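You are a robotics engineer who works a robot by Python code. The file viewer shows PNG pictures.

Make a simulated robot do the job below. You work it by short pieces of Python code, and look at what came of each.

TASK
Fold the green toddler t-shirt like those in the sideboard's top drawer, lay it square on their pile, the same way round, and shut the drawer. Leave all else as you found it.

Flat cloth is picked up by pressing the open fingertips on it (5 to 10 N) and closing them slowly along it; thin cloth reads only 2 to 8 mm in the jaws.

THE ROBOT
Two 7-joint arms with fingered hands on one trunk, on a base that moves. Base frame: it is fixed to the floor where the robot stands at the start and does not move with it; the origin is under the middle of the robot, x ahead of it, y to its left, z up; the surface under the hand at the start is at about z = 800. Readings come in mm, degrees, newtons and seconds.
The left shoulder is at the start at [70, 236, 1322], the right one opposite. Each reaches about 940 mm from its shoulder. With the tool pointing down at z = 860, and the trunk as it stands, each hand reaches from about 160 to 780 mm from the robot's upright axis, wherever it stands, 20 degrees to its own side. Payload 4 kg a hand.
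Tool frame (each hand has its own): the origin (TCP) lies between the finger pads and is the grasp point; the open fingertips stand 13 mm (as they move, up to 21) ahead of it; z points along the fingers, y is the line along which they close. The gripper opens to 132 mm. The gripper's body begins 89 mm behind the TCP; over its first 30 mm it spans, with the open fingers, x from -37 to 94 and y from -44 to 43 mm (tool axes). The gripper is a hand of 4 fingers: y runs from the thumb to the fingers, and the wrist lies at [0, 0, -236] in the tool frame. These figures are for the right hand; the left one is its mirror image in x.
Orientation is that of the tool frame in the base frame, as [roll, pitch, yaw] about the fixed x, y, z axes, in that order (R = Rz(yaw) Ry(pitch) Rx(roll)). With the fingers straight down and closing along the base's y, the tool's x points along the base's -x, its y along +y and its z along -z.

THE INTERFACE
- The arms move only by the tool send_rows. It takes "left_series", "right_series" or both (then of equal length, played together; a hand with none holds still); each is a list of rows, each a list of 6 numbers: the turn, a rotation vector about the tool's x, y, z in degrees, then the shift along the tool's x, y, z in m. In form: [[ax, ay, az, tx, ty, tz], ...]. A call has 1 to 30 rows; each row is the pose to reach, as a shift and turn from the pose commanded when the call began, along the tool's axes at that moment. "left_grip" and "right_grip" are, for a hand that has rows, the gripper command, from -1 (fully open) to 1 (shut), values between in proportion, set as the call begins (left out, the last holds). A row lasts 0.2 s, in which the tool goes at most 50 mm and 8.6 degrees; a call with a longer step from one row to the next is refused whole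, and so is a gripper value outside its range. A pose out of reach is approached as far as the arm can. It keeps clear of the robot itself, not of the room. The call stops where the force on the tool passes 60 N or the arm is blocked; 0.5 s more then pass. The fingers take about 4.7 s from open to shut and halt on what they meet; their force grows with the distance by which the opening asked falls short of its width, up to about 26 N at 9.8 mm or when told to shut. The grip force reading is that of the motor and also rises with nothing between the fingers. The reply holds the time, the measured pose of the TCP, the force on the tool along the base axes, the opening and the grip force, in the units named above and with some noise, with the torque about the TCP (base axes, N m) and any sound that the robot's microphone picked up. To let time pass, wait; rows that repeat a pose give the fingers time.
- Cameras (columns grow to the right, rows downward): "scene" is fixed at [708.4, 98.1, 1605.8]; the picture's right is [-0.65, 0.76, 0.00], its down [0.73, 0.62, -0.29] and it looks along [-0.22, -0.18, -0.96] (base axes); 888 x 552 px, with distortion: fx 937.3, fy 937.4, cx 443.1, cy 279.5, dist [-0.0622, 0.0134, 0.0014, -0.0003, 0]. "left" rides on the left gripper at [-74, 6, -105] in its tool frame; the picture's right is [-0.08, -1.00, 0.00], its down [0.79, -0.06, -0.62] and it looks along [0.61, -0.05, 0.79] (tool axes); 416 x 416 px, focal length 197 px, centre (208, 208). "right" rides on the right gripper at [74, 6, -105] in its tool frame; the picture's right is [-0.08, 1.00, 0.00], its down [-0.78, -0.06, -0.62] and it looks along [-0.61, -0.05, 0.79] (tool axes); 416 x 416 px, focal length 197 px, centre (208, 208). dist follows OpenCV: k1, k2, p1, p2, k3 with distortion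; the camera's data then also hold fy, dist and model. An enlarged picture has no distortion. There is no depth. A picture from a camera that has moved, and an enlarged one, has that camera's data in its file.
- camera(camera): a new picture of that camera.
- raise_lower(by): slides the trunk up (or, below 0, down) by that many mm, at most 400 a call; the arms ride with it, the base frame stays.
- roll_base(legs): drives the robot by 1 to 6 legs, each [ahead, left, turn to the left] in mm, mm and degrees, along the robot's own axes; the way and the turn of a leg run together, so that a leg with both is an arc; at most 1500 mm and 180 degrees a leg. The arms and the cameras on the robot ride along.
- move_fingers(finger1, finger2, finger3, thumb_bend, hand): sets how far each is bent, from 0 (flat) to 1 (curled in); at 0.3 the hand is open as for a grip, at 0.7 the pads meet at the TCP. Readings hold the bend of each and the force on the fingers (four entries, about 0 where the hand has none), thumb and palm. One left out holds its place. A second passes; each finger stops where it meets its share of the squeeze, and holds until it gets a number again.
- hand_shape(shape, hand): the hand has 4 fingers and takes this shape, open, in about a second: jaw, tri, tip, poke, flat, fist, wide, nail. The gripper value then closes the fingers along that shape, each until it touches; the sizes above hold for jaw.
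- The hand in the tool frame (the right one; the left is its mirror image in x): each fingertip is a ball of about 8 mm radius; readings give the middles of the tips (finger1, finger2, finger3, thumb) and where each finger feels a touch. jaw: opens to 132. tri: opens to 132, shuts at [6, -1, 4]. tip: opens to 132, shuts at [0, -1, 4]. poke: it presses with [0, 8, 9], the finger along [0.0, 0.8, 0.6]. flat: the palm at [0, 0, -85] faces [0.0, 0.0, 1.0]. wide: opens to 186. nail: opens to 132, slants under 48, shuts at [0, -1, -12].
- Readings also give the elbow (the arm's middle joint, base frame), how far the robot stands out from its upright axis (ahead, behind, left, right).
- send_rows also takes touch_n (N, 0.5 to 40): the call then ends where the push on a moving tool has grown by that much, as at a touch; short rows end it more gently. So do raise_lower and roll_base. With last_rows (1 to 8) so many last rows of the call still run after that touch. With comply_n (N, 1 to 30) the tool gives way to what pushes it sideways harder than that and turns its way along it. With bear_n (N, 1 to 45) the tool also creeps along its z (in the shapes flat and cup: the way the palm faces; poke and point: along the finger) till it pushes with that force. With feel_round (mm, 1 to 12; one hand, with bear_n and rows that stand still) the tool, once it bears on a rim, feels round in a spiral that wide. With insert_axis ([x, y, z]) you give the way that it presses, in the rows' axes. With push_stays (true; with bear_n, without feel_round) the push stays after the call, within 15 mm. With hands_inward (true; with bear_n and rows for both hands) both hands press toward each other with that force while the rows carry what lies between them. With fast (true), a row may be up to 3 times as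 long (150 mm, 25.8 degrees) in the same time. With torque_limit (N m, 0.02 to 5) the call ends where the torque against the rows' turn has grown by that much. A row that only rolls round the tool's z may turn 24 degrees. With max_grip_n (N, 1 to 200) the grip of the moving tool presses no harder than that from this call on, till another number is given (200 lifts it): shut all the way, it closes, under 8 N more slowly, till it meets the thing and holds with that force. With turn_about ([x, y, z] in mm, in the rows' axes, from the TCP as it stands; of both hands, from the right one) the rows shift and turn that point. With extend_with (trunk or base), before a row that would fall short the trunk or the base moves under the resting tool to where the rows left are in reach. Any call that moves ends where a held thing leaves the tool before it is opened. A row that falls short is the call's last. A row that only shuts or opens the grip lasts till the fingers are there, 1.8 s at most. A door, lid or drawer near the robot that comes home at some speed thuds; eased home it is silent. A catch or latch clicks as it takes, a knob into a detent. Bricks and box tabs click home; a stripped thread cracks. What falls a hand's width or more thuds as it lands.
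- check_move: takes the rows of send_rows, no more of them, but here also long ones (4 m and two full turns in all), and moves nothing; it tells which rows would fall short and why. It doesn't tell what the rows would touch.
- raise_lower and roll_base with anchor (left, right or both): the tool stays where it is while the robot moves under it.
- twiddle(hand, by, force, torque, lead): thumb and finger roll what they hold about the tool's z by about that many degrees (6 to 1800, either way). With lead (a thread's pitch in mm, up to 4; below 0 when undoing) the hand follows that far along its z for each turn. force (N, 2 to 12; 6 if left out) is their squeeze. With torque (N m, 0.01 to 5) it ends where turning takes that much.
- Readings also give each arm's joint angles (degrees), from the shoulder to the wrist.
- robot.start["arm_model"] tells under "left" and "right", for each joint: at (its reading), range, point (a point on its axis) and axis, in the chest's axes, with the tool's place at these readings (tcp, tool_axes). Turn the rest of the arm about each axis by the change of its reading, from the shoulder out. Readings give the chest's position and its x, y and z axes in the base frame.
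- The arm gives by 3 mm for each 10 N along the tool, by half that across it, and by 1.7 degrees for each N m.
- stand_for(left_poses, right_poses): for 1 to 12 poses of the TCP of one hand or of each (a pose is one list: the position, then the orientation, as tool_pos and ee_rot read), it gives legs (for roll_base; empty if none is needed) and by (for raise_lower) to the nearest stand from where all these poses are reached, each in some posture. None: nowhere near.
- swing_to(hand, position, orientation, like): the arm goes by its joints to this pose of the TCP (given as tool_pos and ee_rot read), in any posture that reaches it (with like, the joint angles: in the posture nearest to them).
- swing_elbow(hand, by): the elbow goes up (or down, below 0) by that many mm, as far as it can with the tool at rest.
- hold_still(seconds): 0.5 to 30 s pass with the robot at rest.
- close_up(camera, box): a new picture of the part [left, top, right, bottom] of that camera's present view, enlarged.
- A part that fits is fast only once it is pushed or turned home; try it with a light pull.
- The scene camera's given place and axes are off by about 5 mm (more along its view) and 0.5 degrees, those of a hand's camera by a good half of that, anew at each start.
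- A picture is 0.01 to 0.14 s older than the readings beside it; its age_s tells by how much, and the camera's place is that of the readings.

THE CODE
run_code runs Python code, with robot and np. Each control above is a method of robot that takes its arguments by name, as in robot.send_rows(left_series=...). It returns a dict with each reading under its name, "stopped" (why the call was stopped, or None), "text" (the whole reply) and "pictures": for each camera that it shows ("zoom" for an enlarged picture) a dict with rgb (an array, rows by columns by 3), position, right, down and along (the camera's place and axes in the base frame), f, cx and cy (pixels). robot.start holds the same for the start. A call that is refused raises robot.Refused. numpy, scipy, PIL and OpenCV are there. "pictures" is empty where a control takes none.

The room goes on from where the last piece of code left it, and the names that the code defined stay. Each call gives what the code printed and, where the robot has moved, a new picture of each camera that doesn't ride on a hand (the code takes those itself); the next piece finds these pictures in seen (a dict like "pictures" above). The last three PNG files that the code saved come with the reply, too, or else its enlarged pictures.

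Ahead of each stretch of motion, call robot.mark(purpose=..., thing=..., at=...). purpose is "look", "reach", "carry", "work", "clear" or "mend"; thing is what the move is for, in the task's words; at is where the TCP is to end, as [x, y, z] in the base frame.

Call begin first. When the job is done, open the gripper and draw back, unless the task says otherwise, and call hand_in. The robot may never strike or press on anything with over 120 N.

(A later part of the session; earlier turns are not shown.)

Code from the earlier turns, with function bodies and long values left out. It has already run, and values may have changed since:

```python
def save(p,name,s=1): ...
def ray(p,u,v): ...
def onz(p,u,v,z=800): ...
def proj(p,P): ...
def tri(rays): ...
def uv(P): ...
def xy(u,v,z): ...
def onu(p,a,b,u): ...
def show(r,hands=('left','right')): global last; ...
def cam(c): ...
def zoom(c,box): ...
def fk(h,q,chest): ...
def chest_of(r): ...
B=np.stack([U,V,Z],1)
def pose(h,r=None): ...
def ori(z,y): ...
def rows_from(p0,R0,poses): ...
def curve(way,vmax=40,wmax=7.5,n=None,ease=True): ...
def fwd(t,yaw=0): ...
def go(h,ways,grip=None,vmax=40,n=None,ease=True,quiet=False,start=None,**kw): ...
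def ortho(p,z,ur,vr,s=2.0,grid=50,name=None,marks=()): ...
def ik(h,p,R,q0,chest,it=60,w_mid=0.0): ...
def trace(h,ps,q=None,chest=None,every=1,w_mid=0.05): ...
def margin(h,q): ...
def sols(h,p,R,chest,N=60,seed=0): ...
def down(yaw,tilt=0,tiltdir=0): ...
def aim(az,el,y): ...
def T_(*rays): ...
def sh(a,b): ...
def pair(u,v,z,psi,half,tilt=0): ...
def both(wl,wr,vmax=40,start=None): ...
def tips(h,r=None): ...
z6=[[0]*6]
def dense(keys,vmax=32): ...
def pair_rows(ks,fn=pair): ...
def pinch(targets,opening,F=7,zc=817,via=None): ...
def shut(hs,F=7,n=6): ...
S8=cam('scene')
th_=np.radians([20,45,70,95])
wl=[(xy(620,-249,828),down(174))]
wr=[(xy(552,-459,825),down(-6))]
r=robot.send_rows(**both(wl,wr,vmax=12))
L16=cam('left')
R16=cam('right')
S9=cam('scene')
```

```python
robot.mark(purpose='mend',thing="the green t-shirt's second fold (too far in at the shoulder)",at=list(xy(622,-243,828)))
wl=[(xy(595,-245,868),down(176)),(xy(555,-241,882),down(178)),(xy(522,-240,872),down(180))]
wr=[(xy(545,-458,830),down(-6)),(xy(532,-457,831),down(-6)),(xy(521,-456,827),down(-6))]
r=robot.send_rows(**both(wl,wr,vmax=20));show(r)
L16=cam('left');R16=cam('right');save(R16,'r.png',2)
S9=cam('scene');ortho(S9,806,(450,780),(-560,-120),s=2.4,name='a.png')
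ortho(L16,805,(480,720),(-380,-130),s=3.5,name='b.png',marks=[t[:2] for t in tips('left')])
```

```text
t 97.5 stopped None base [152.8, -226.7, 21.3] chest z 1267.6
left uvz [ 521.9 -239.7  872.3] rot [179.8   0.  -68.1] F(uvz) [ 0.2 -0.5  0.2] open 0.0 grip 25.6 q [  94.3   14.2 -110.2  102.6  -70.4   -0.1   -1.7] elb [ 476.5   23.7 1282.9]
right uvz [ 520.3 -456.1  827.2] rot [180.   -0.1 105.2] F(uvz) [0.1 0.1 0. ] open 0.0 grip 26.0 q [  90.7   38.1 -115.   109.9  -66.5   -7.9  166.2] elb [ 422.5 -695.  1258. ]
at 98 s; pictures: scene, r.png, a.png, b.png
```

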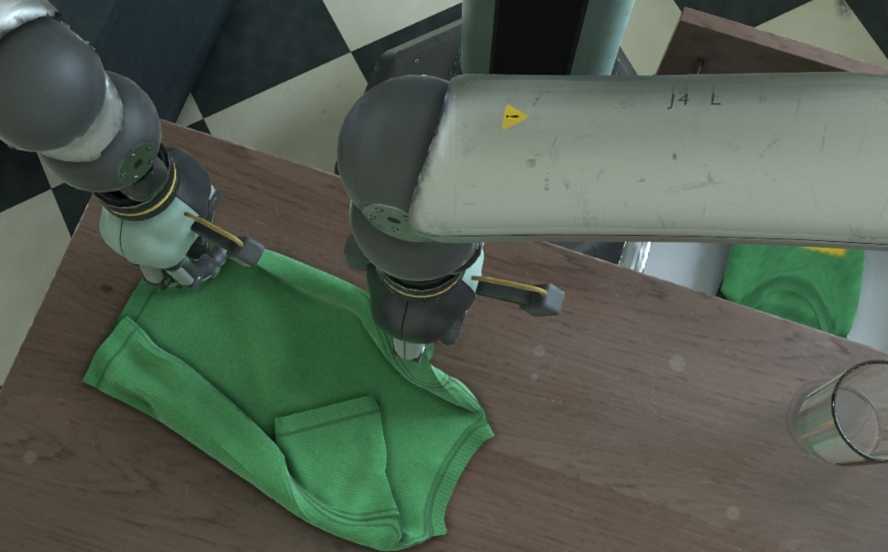

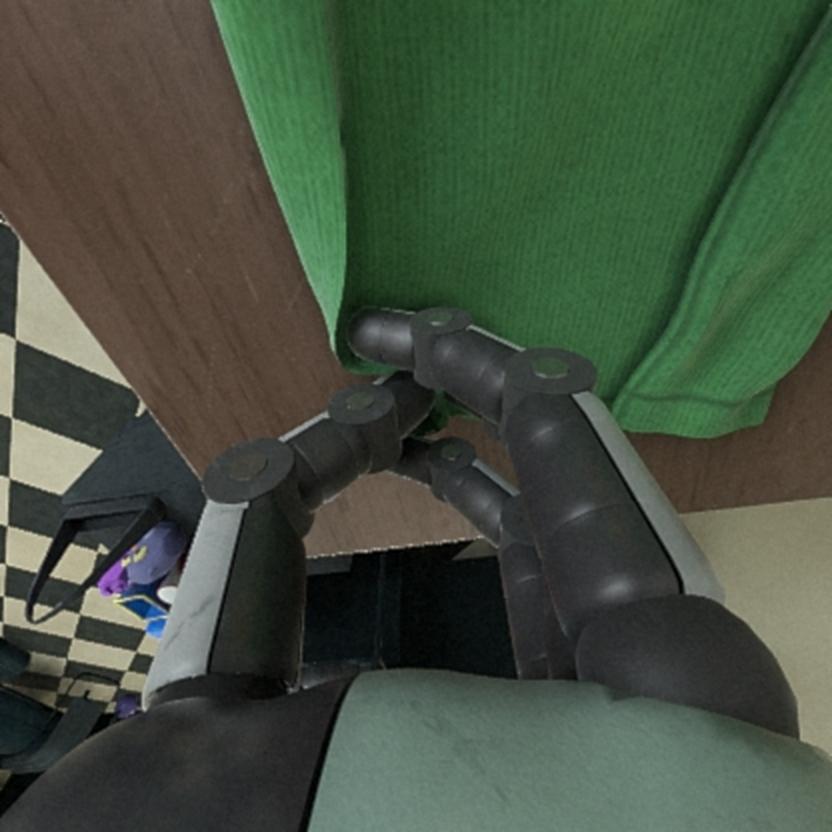

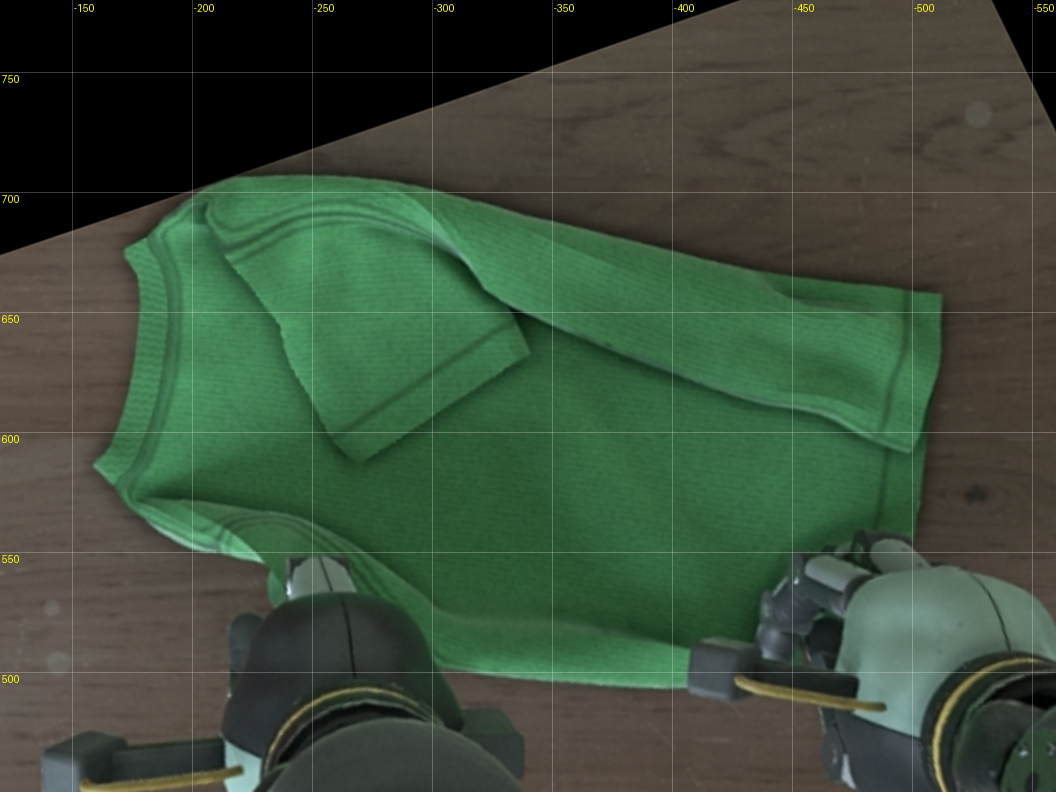

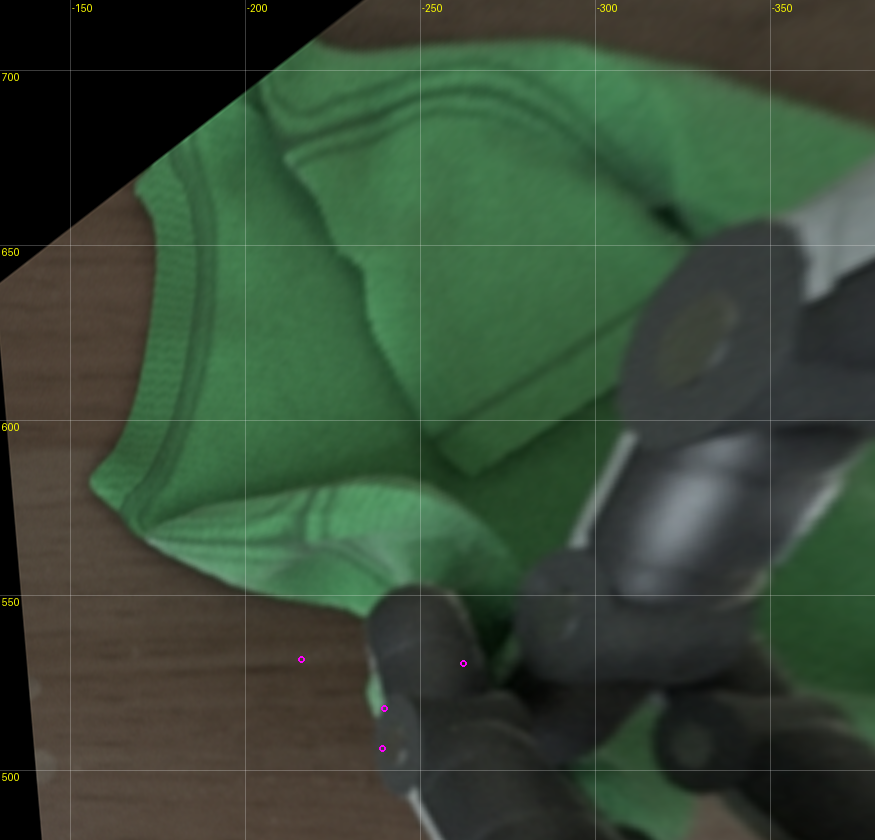

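```python
wl=[(xy(558,-241,876),down(178)),(xy(590,-243,858),down(176)),(xy(610,-246,829),down(174))]
wr=[(xy(524,-457,829),down(-6)),(xy(528,-458,828),down(-6)),(xy(531,-459,824),down(-6))]
r=robot.send_rows(**both(wl,wr,vmax=18));show(r)
L16=cam('left');R16=cam('right');save(R16,'r.png',2)
S9=cam('scene');ortho(S9,806,(450,780),(-560,-120),s=2.4,name='a.png')
ortho(L16,807,(490,730),(-380,-130),s=3.5,name='b.png',marks=[t[:2] for t in tips('left')])
```

```text
t 99.6 stopped None base [152.8, -226.7, 21.3] chest z 1267.6
left uvz [ 610.1 -246.9  829.2] rot [-179.9   -0.2  -74.7] F(uvz) [-0.5 -1.1  0.3] open 0.0 grip 25.9 q [  90.6    7.4 -114.9   78.8  -65.3    5.   -23.6] elb [ 481.4  -15.6 1258.1]
right uvz [ 532.2 -458.7  823.9] rot [-180.    -0.1  105.6] F(uvz) [0.7 0.9 0.1] open 0.0 grip 26.3 q [  90.3   37.6 -114.9  107.3  -66.1   -7.1  163.7] elb [ 424.2 -693.5 1255.9]
at 100 s; pictures: scene, r.png, a.png, b.png
```

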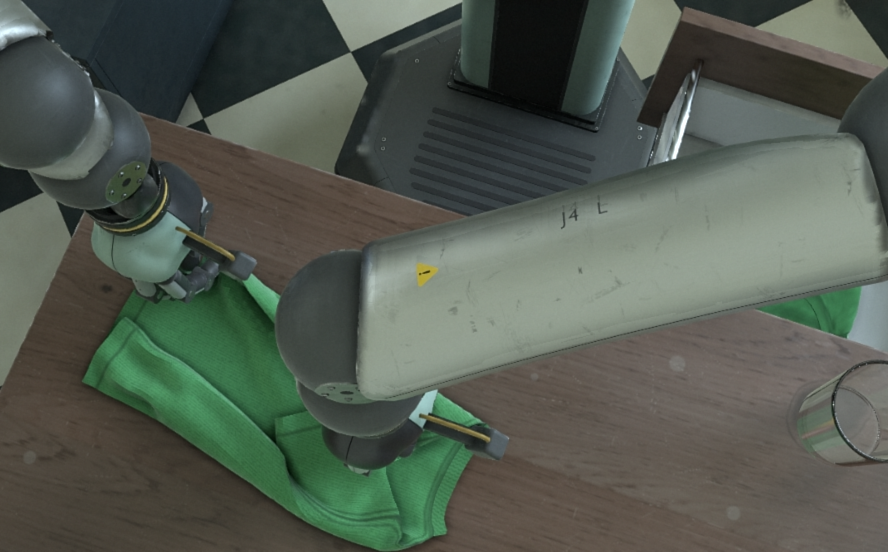

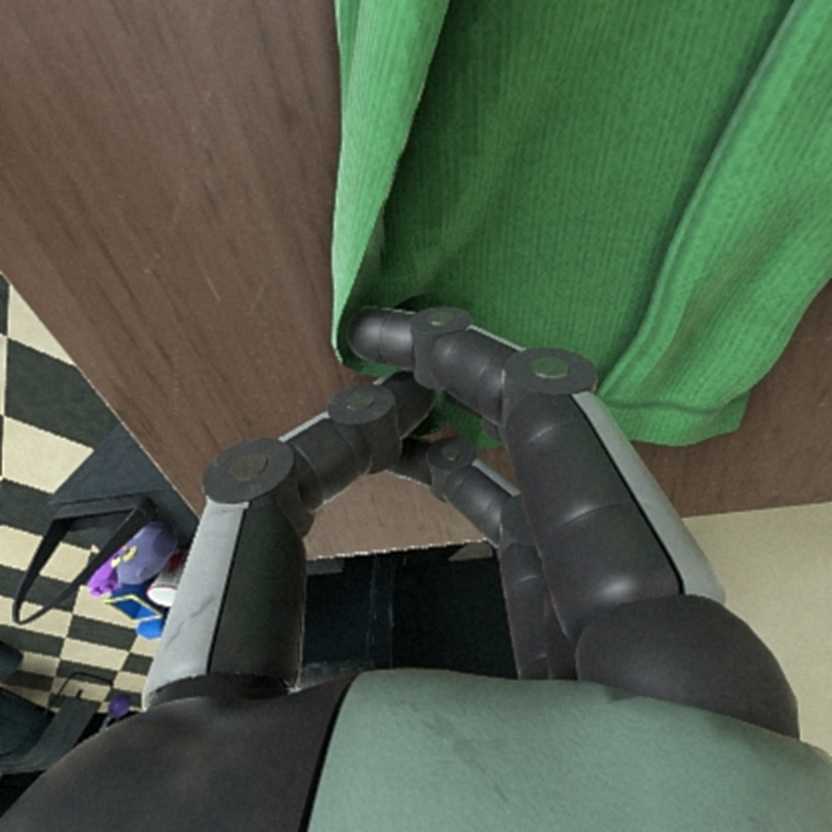

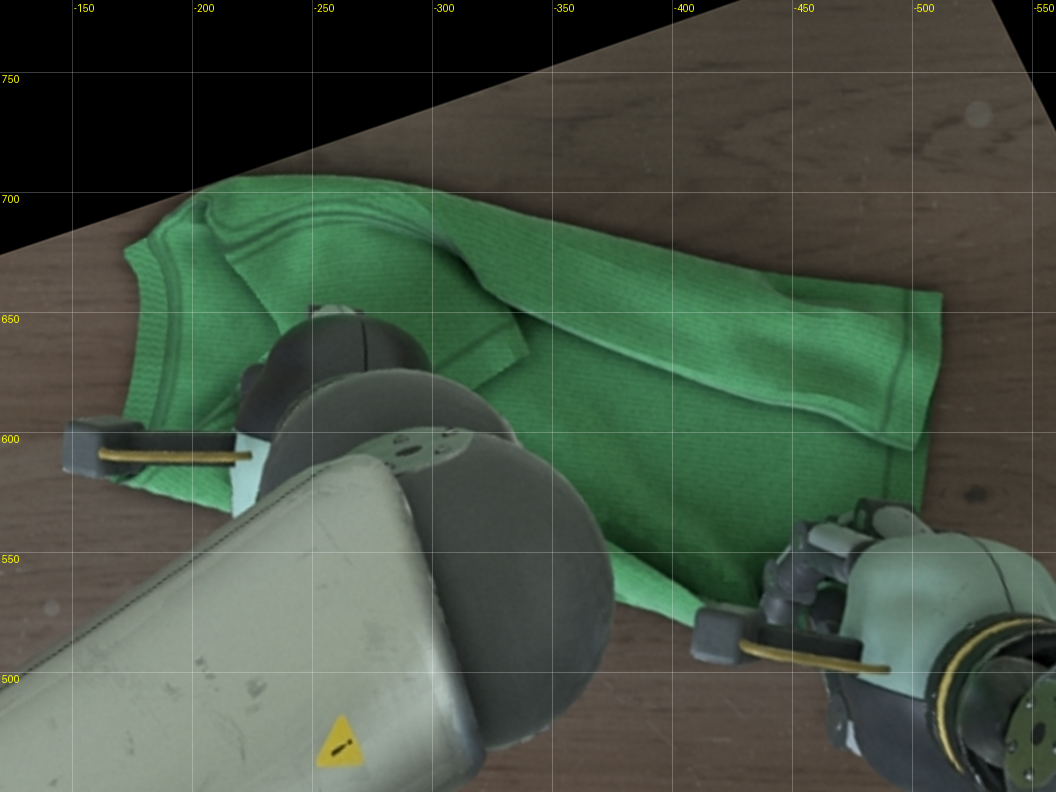

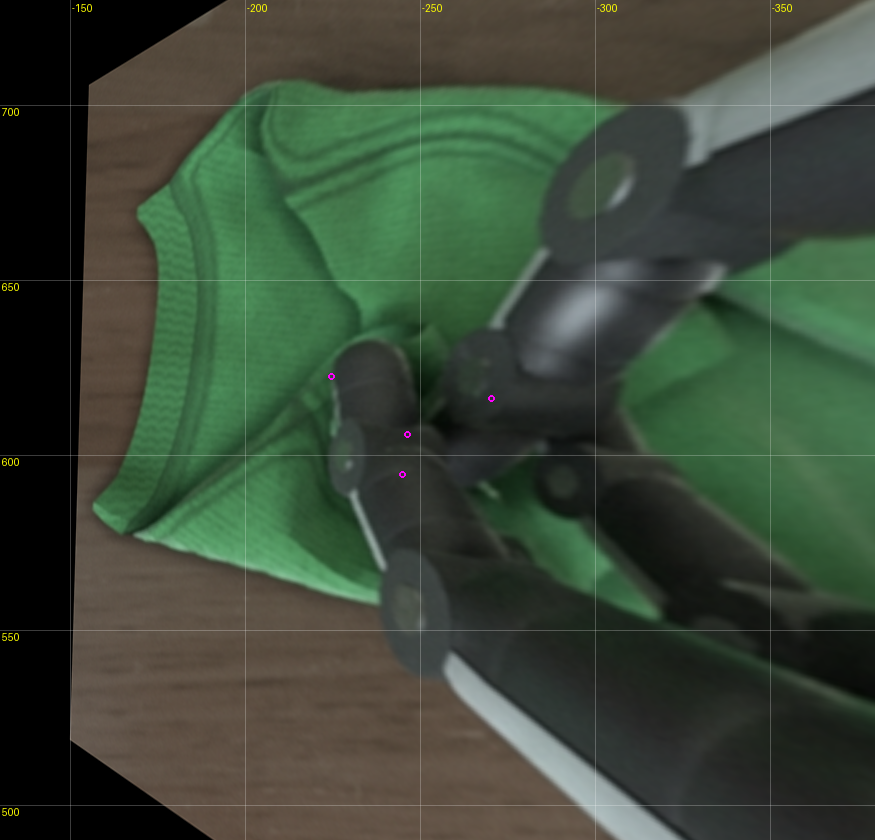

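```python
robot.mark(purpose='work',thing='the green t-shirt (lay the second flap flat)',at=list(xy(575,-462,824)))
r=robot.send_rows(right_series=z6,right_grip=1-32/66);show(r,['right'])
R16=cam('right');save(R16,'r.png',2)
```

```text
t 100.8 stopped None base [152.8, -226.7, 21.2] chest z 1267.6
right uvz [ 531.3 -459.   823.9] rot [-180.    -0.1  105.7] F(uvz) [ 0.1 -0.1  0.1] open 32.3 grip 0.1 q [  90.3   37.7 -114.9  107.4  -66.1   -7.1  163.8] elb [ 423.2 -693.2 1256.1]
at 101 s; pictures: scene, r.png
```

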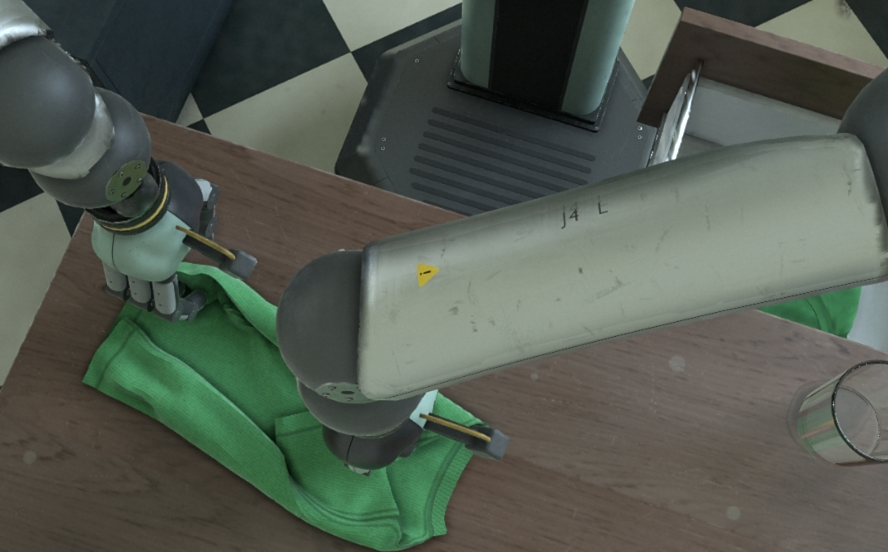

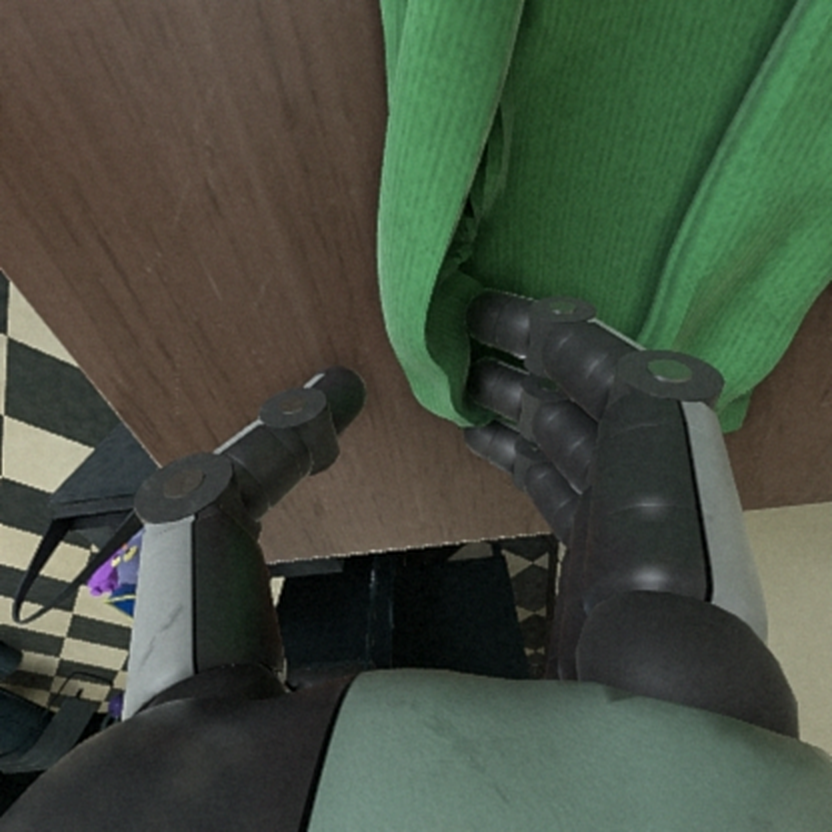

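```python
robot.mark(purpose='clear',thing='the green t-shirt',at=list(xy(640,-240,880)))
r=robot.send_rows(left_series=z6,left_grip=1-30/66);show(r,['left'])
L17=cam('left');save(L17,'l.png',2)
wl=[(xy(628,-246,836),down(174)),(xy(648,-240,858),down(174)),(xy(600,-150,895),down(185)),(xy(470,-120,895),down(200))]
wr=[(xy(545,-461,826),down(-6)),(xy(566,-464,838),down(-6)),(xy(575,-475,865),down(-2)),(xy(575,-500,885),down(0))]
a=both(wl,wr,vmax=28);c=robot.check_move(**a)['text'];print(c.split('\n')[0])
if c.startswith('every'):
    r=robot.send_rows(**a);show(r)
    S10=cam('scene');ortho(S10,806,(450,780),(-560,-120),s=2.4,name='a.png')
    R17=cam('right');save(R17,'r.png',2)
```

```text
t 101.9 stopped None base [152.8, -226.7, 21.3] chest z 1267.6
left uvz [ 609.9 -246.8  829. ] rot [-179.8   -0.2  -74.7] F(uvz) [-0.2  0.1 -0.1] open 31.0 grip 0.1 q [  90.6    7.4 -114.9   78.8  -65.3    4.9  -23.5] elb [ 481.4  -15.6 1258.1]
every row is in reach
t 105.1 stopped None base [152.8, -226.7, 21.3] chest z 1267.2
left uvz [ 469.8 -118.9  895.7] rot [179.9   0.  -48.6] F(uvz) [ 0.3 -0.1  0.1] open 31.0 grip 0.1 q [  99.5   35.3 -113.2  124.5  -71.    -3.6   17.1] elb [ 431.6  144.5 1304.9]
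right uvz [ 575.  -499.1  885. ] rot [180.    0.3 111.1] F(uvz) [ 0.1 -0.2  0. ] open 32.2 grip 0.1 q [  98.4   41.1 -114.4  103.3  -70.5    1.5  151.3] elb [ 411.3 -710.  1295.9]
at 105 s; pictures: scene, l.png, a.png, r.png
```

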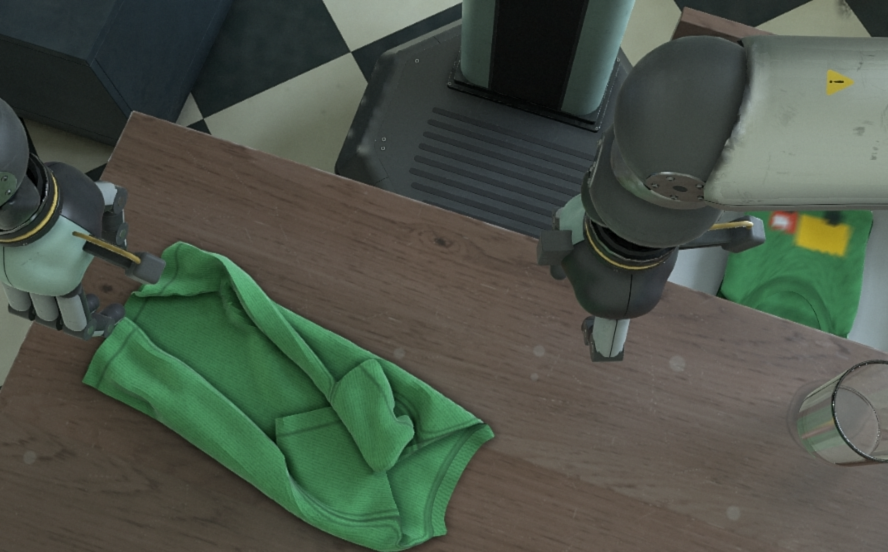

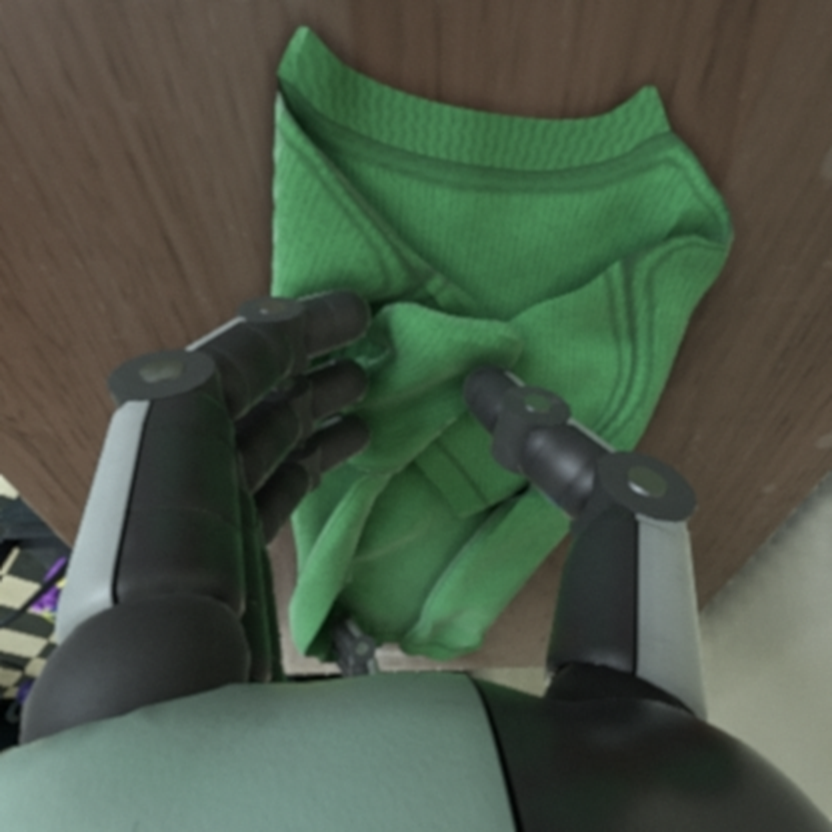

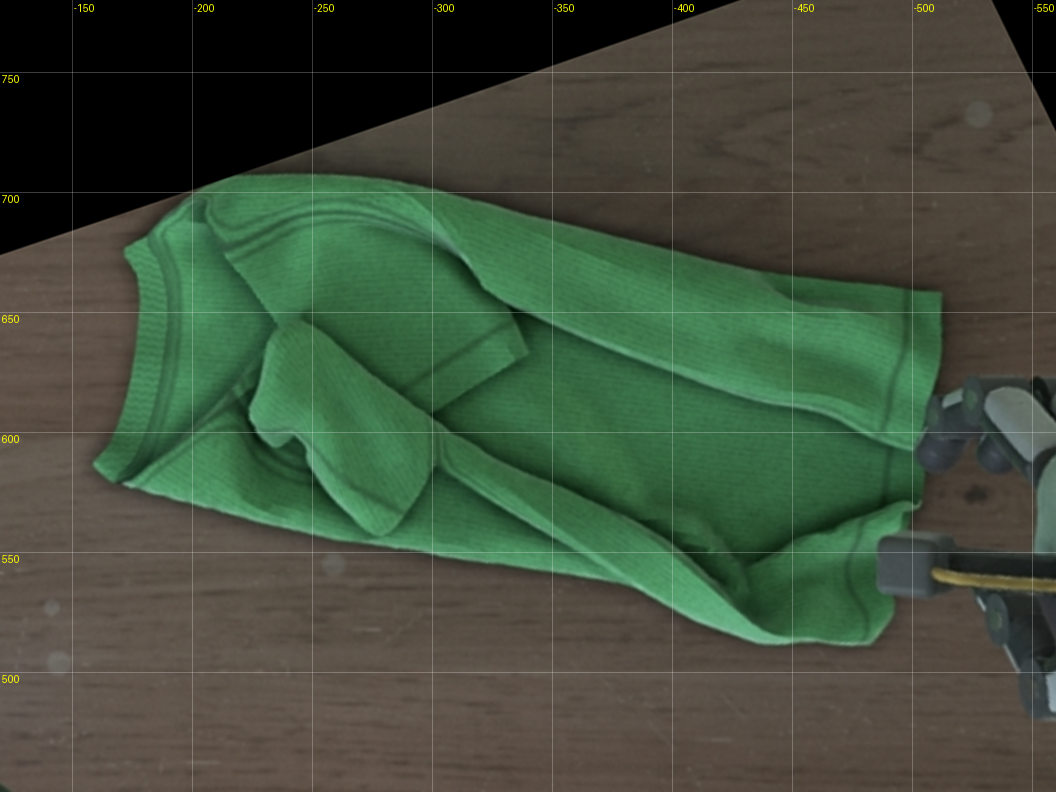

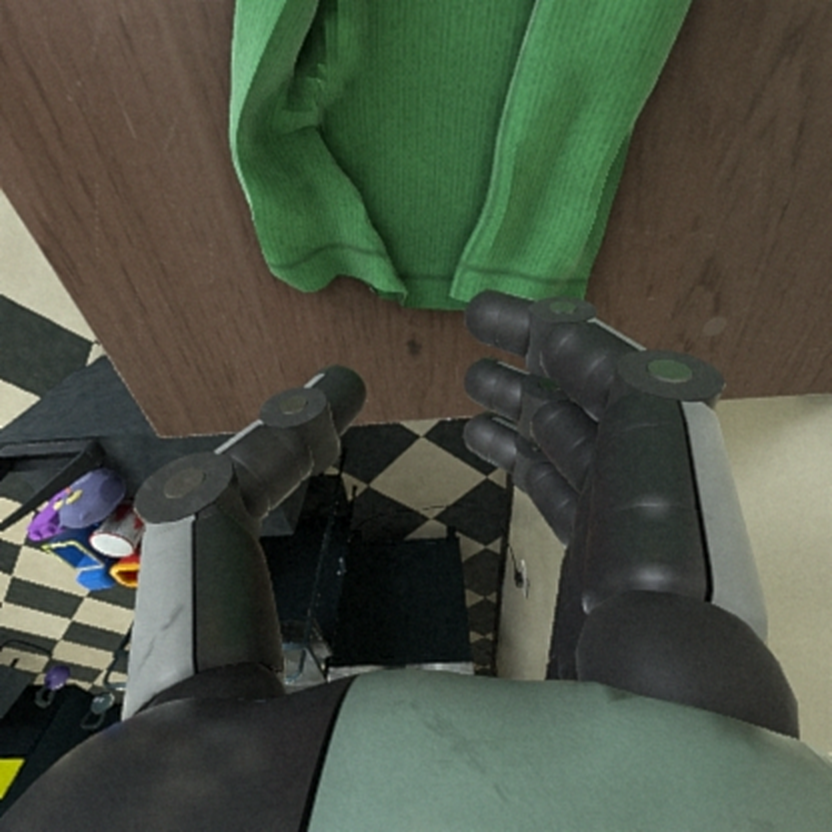

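```python
L18=cam('left');save(L18,'l.png',2)
zk=zoom('scene',[290,335,450,490]);save(zk,'a.png',1.4)
zl=zoom('scene',[110,225,290,375]);save(zl,'b.png',1.4)
```

```text
at 105 s; pictures: l.png, a.png, b.png
```

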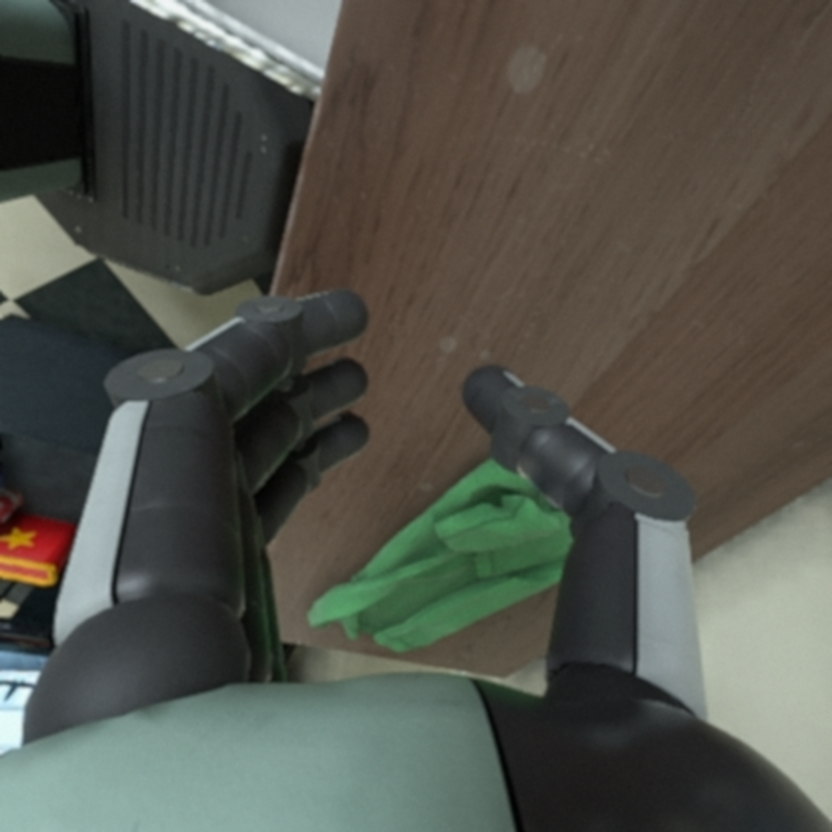

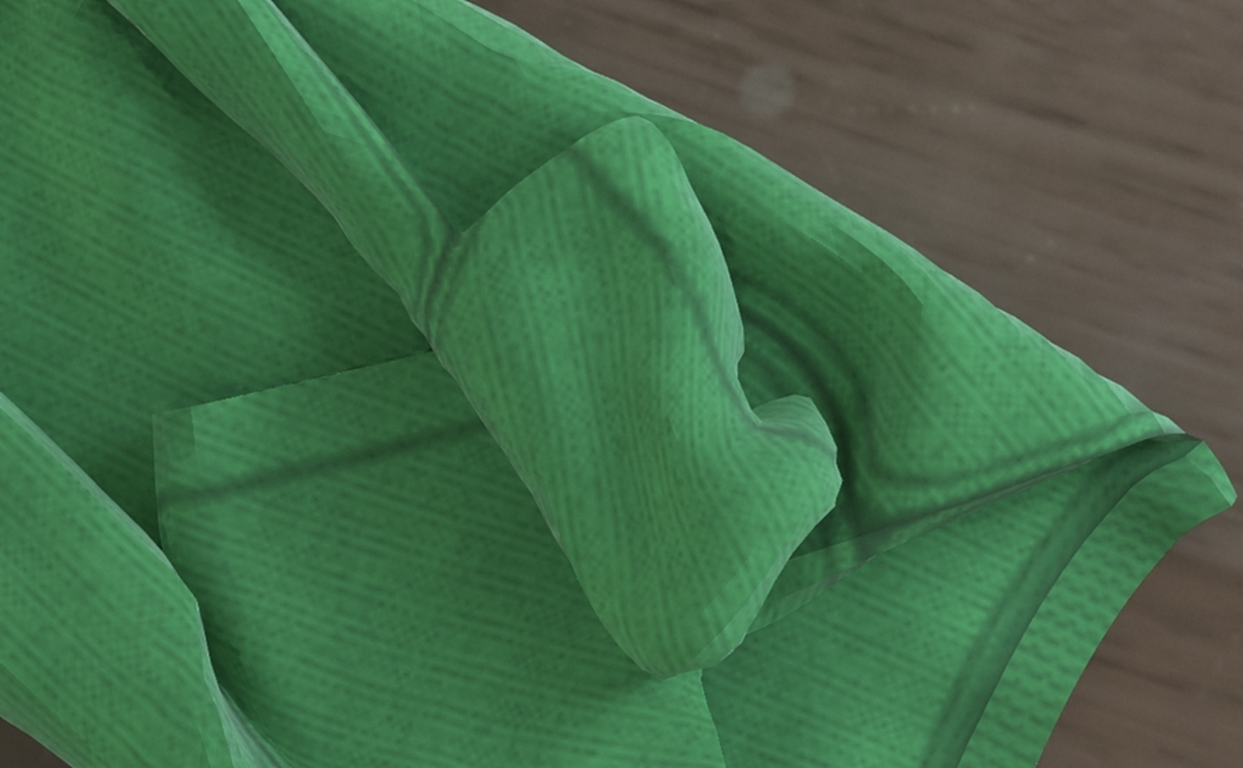

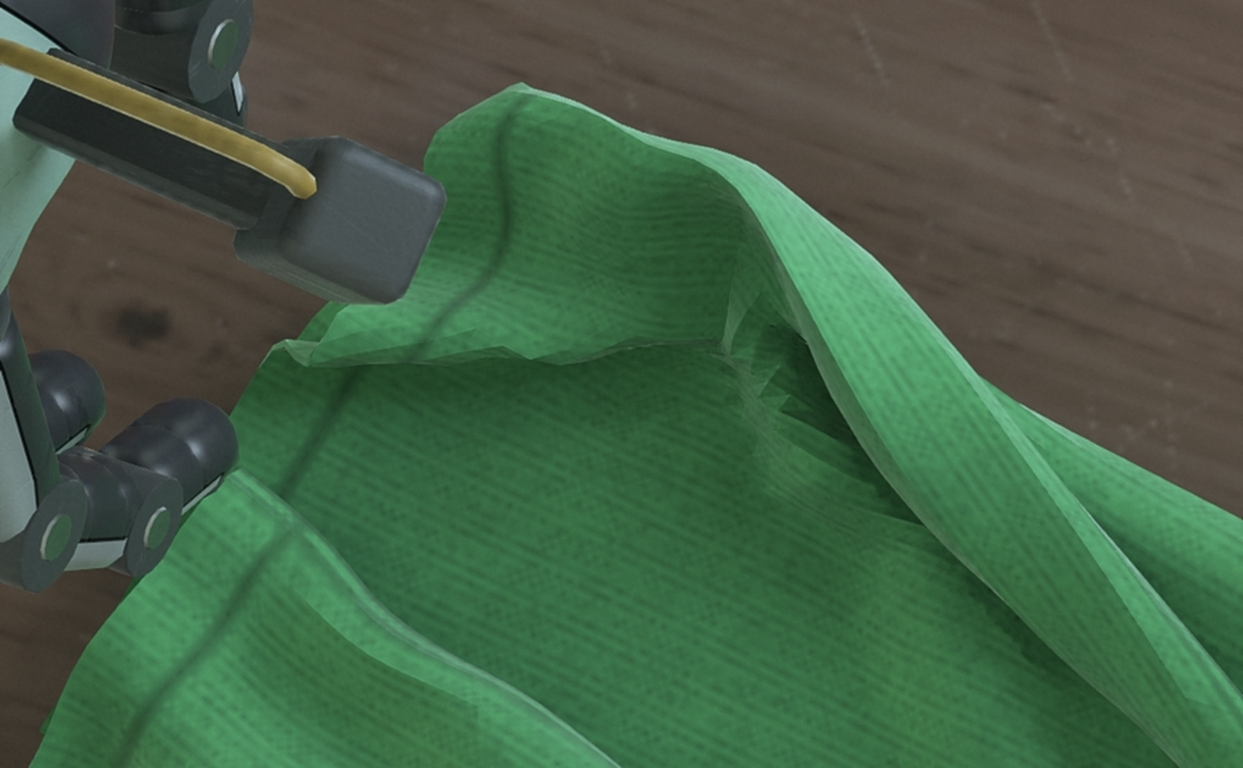

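```python
zm=zoom('left',[145,220,295,335]);save(zm,'a.png',2.6)
zn=zoom('right',[105,30,245,170]);save(zn,'b.png',2.4)
print('cuff low',T_(ray(zk,637/1.4,118/1.4),ray(L18,436/2,526/2)))
print('hem corner',T_(ray(zl,521/1.4,86/1.4),ray(R17,272/2,274/2)),T_(ray(zl,521/1.4,86/1.4),ray(L18,310/2,614/2)))
print('hem apex',T_(ray(zl,280/1.4,345/1.4),ray(R17,405/2,295/2)))
print('notch',T_(ray(zl,725/1.4,348/1.4),ray(R17,320/2,127/2)))
print('flapA corner',T_(ray(zl,238/1.4,472/1.4),ray(R17,452/2,297/2)))
for n,q in dict(seam1=(750,165),seam2=(880,270),seam3=(1000,400)).items():
    print(n,[ (z,uv(onz(zl,q[0]/1.4,q[1]/1.4,z))[:2],(proj(zn,onz(zl,q[0]/1.4,q[1]/1.4,z))*2.4)[0]) for z in (805,820,835)])
for n,q in dict(cufftip=(815,400),cuff2=(838,490),apex=(670,675),pit=(440,260)).items():
    print(n,[ (z,uv(onz(zk,q[0]/1.4,q[1]/1.4,z))[:2],(proj(zm,onz(zk,q[0]/1.4,q[1]/1.4,z))*2.6)[0]) for z in (805,820,835)])
```

```text
cuff low (array([ 558.6, -277.5,  813.3]), array([0.1, 0.1]))
hem corner (array([ 514.8, -476.4,  818. ]), array([0.1, 0.1])) (array([ 511.2, -482.5,  802.3]), array([0.1, 0.1]))
hem apex (array([ 573.1, -487.9,  832.3]), array([2.8, 2.8]))
notch (array([ 545.4, -427.7,  807.3]), array([0.1, 0.1]))
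flapA corner (array([ 593.1, -497.7,  808.5]), array([0.5, 0.5]))
seam1 [(805, array([ 512.5, -437.3]), array([125.9, 373.4])), (820, array([ 515.9, -432.2]), array([ 91.2, 329.3])), (835, array([ 519.3, -427.2]), array([ 48.2, 274.7]))]
seam2 [(805, array([ 523. , -408.3]), array([127. ,  17.2])), (820, array([ 526.3, -403.7]), array([ 87.2, -68.2])), (835, array([ 529.5, -399.2]), array([  36.8, -176.7]))]
seam3 [(805, array([ 538.2, -379.6]), array([ 182.5, -449.3])), (820, array([ 541.2, -375.6]), array([ 142.2, -602.8])), (835, array([ 544.1, -371.6]), array([  89.4, -804.7]))]
cufftip [(805, array([ 593.9, -232.5]), array([771.1, 326. ])), (820, array([ 595.8, -231.3]), array([795.6, 383. ])), (835, array([ 597.7, -230.1]), array([822.2, 445. ]))]
cuff2 [(805, array([ 607.2, -223.6]), array([848.9, 317.8])), (820, array([ 608.9, -222.6]), array([875.3, 374.9])), (835, array([ 610.5, -221.5]), array([904.1, 437.1]))]
apex [(805, array([ 645.9, -240.4]), array([952.8, 411.8])), (820, array([ 646.9, -239. ]), array([979.8, 467.3])), (835, array([ 647.8, -237.6]), array([1009.1,  527.6]))]
pit [(805, array([ 591.9, -302.6]), array([604.1, 502.4])), (820, array([ 593.8, -300. ]), array([622.4, 556.2])), (835, array([ 595.8, -297.5]), array([642.1, 614.4]))]
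at 105 s; pictures: a.png, b.png
```

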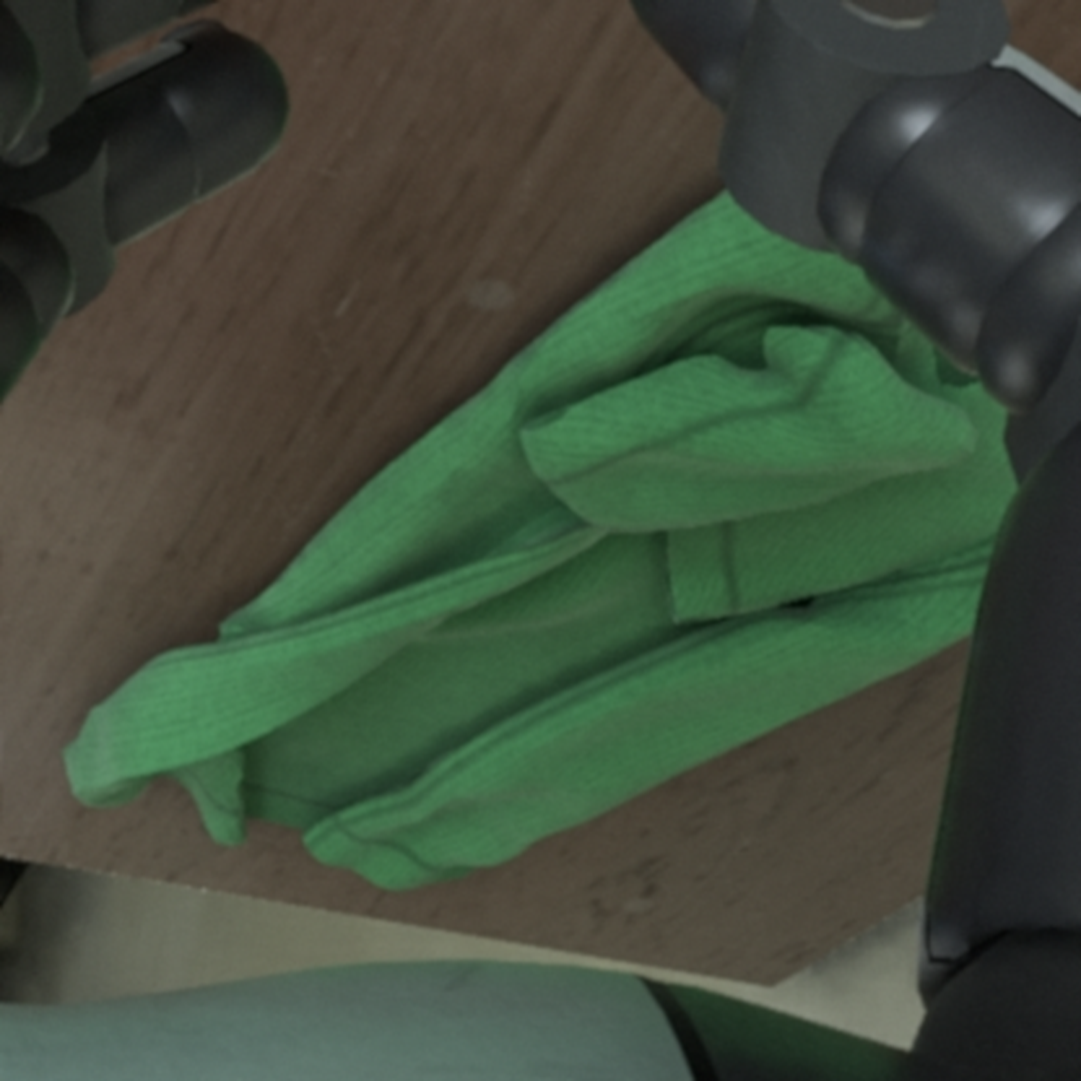

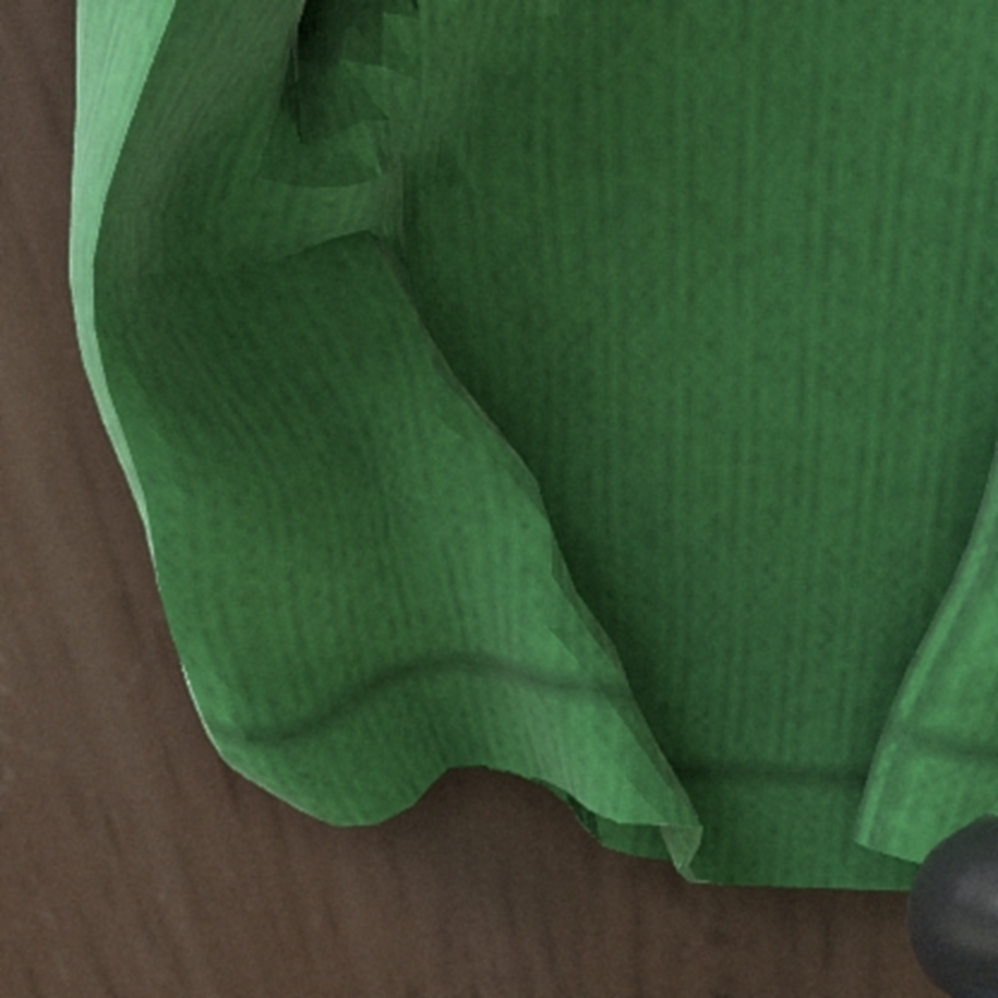

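```python
nrm=np.array([0.81,-0.59])
cL=np.array([571,-241])+14.5*nrm
robot.mark(purpose='mend',thing="the green t-shirt's doubled-back cuff and flap",at=list(xy(*cL,818)))
wl=[(xy(560,-220,870),down(158)),(xy(*cL,832),down(144))]
wr=[(xy(525,-462,868),down(-3)),(xy(517,-455,838),down(-5))]
a=both(wl,wr,vmax=30);c=robot.check_move(**a)['text'];print(c.split('\n')[0])
if c.startswith('every'):
    r=robot.send_rows(**a,left_grip=1-14/66,right_grip=1-24/66);show(r)
    L19=cam('left');R19=cam('right')
    ortho(L19,812,(520,720),(-360,-150),s=3.5,name='a.png',marks=[t[:2] for t in tips('left')])
    ortho(R19,815,(450,650),(-540,-350),s=3.5,name='b.png',marks=[t[:2] for t in tips('right')])
```

```text
every row is in reach
t 107.6 stopped None base [152.8, -226.7, 21.3] chest z 1264.9
left uvz [ 583.  -250.4  831.6] rot [ 179.7    0.1 -104.8] F(uvz) [ 0.1 -0.3  0. ] open 14.9 grip 0.1 q [  94.9    6.8 -119.9   86.1  -61.2    6.6  -46.3] elb [ 481.3  -18.9 1279.2]
right uvz [ 516.6 -455.8  838.5] rot [179.9  -0.2 106.9] F(uvz) [ 0.2 -0.3  0.1] open 23.2 grip 0.1 q [  92.5   38.7 -114.9  112.1  -67.4   -7.   166. ] elb [ 420.3 -698.4 1265. ]
at 108 s; pictures: scene, a.png, b.png
```

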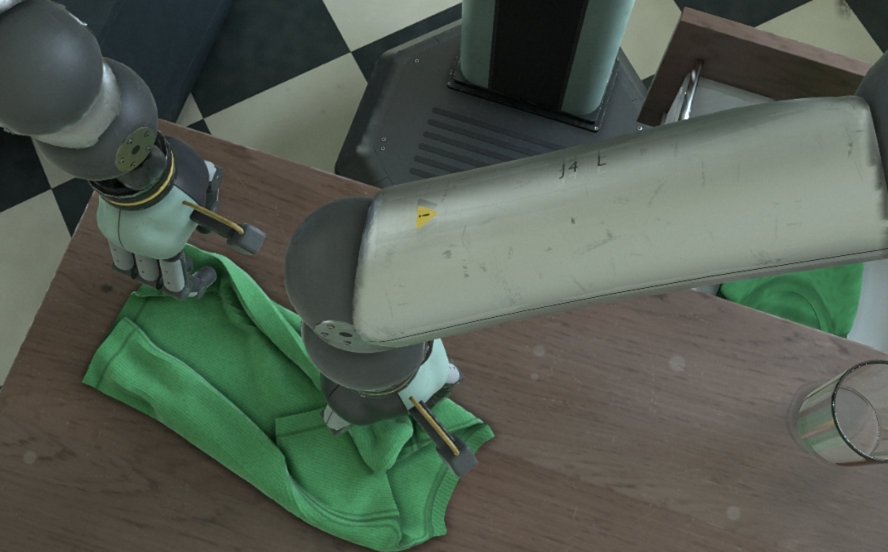

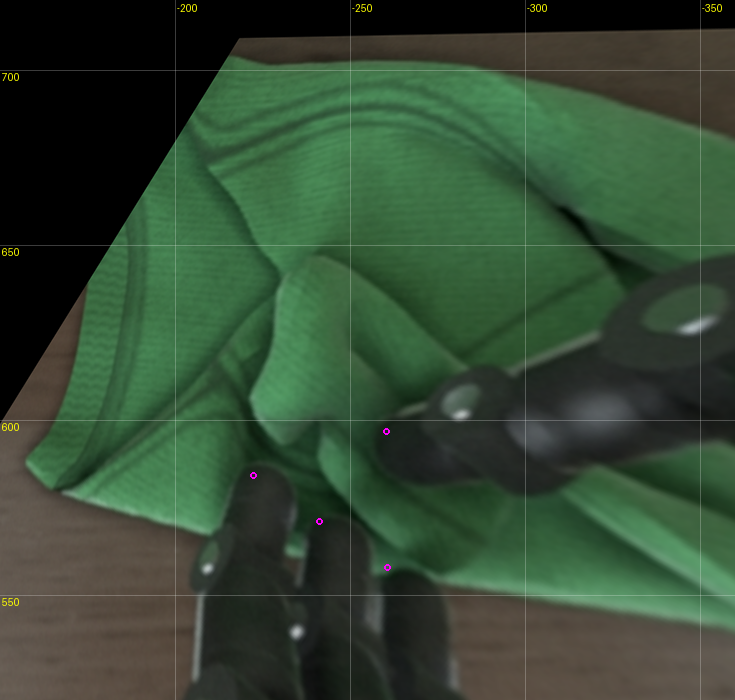

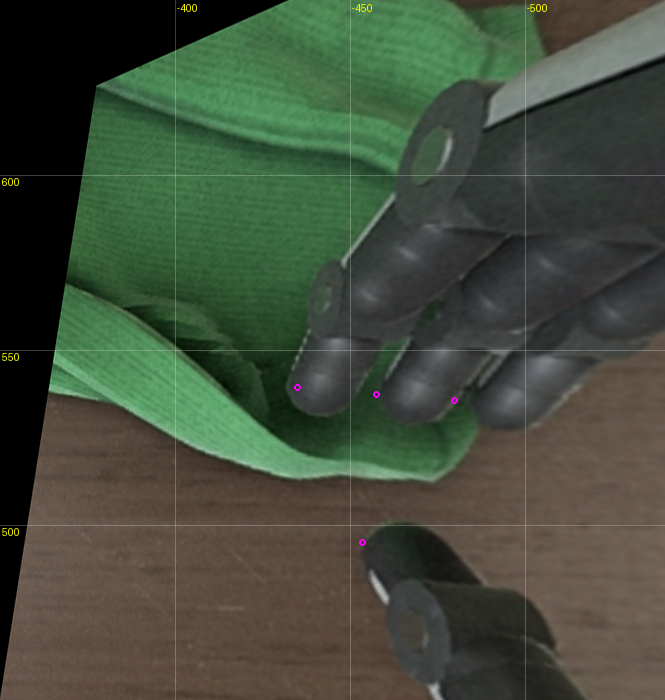

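```python
p0,R0=pose('left')
pz=xy(*cL,819)
ps=[(xy(*cL,825),down(144)),(xy(*cL,821),down(144))]+[(pz,down(144))]*3
r=robot.send_rows(left_series=rows_from(p0,R0,ps),bear_n=3.5);show(r,['left']);print(tips('left'))
p0,R0=pose('left')
N3=B@np.array([*nrm,0])/np.linalg.norm(nrm)
ps=[(p0+N3*min(39,2.8*(i+1)),R0) for i in range(15)]
r=robot.send_rows(left_series=rows_from(p0,R0,ps),left_grip=1-92/66,bear_n=3);show(r,['left']);print(tips('left'))
L19=cam('left');save(L19,'l.png',2)
ortho(L19,810,(520,720),(-380,-150),s=3.5,name='a.png',marks=[t[:2] for t in tips('left')])
```

```text
t 109.0 stopped None base [152.8, -226.7, 21.2] chest z 1264.9
left uvz [ 582.9 -249.7  817.3] rot [-179.4    0.2 -104.8] F(uvz) [ 0.2 -0.3  3.5] open 14.9 grip 0.0 q [  93.4    6.9 -120.5   85.8  -59.8    4.7  -46.5] elb [ 481.7  -18.  1270.1]
[[ 584.1 -221.7  811.8]
 [ 571.  -240.6  812.1]
 [ 557.8 -260.   812.1]
 [ 596.5 -259.7  814.9]]
t 112.5 stopped None base [152.8, -226.6, 21.3] chest z 1265.0
left uvz [ 615.1 -272.8  815.8] rot [-179.4    0.1 -104.3] F(uvz) [-0.7  0.6  3.1] open 90.5 grip 0.1 q [  92.1    1.4 -120.9   74.6  -60.     9.2  -50.3] elb [ 481.5  -51.2 1262. ]
[[ 584.5 -222.9  810.1]
 [ 571.2 -241.9  810.2]
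 [ 557.  -259.9  809.9]
 [ 657.9 -304.1  812. ]]
at 113 s; pictures: scene, l.png, a.png
```

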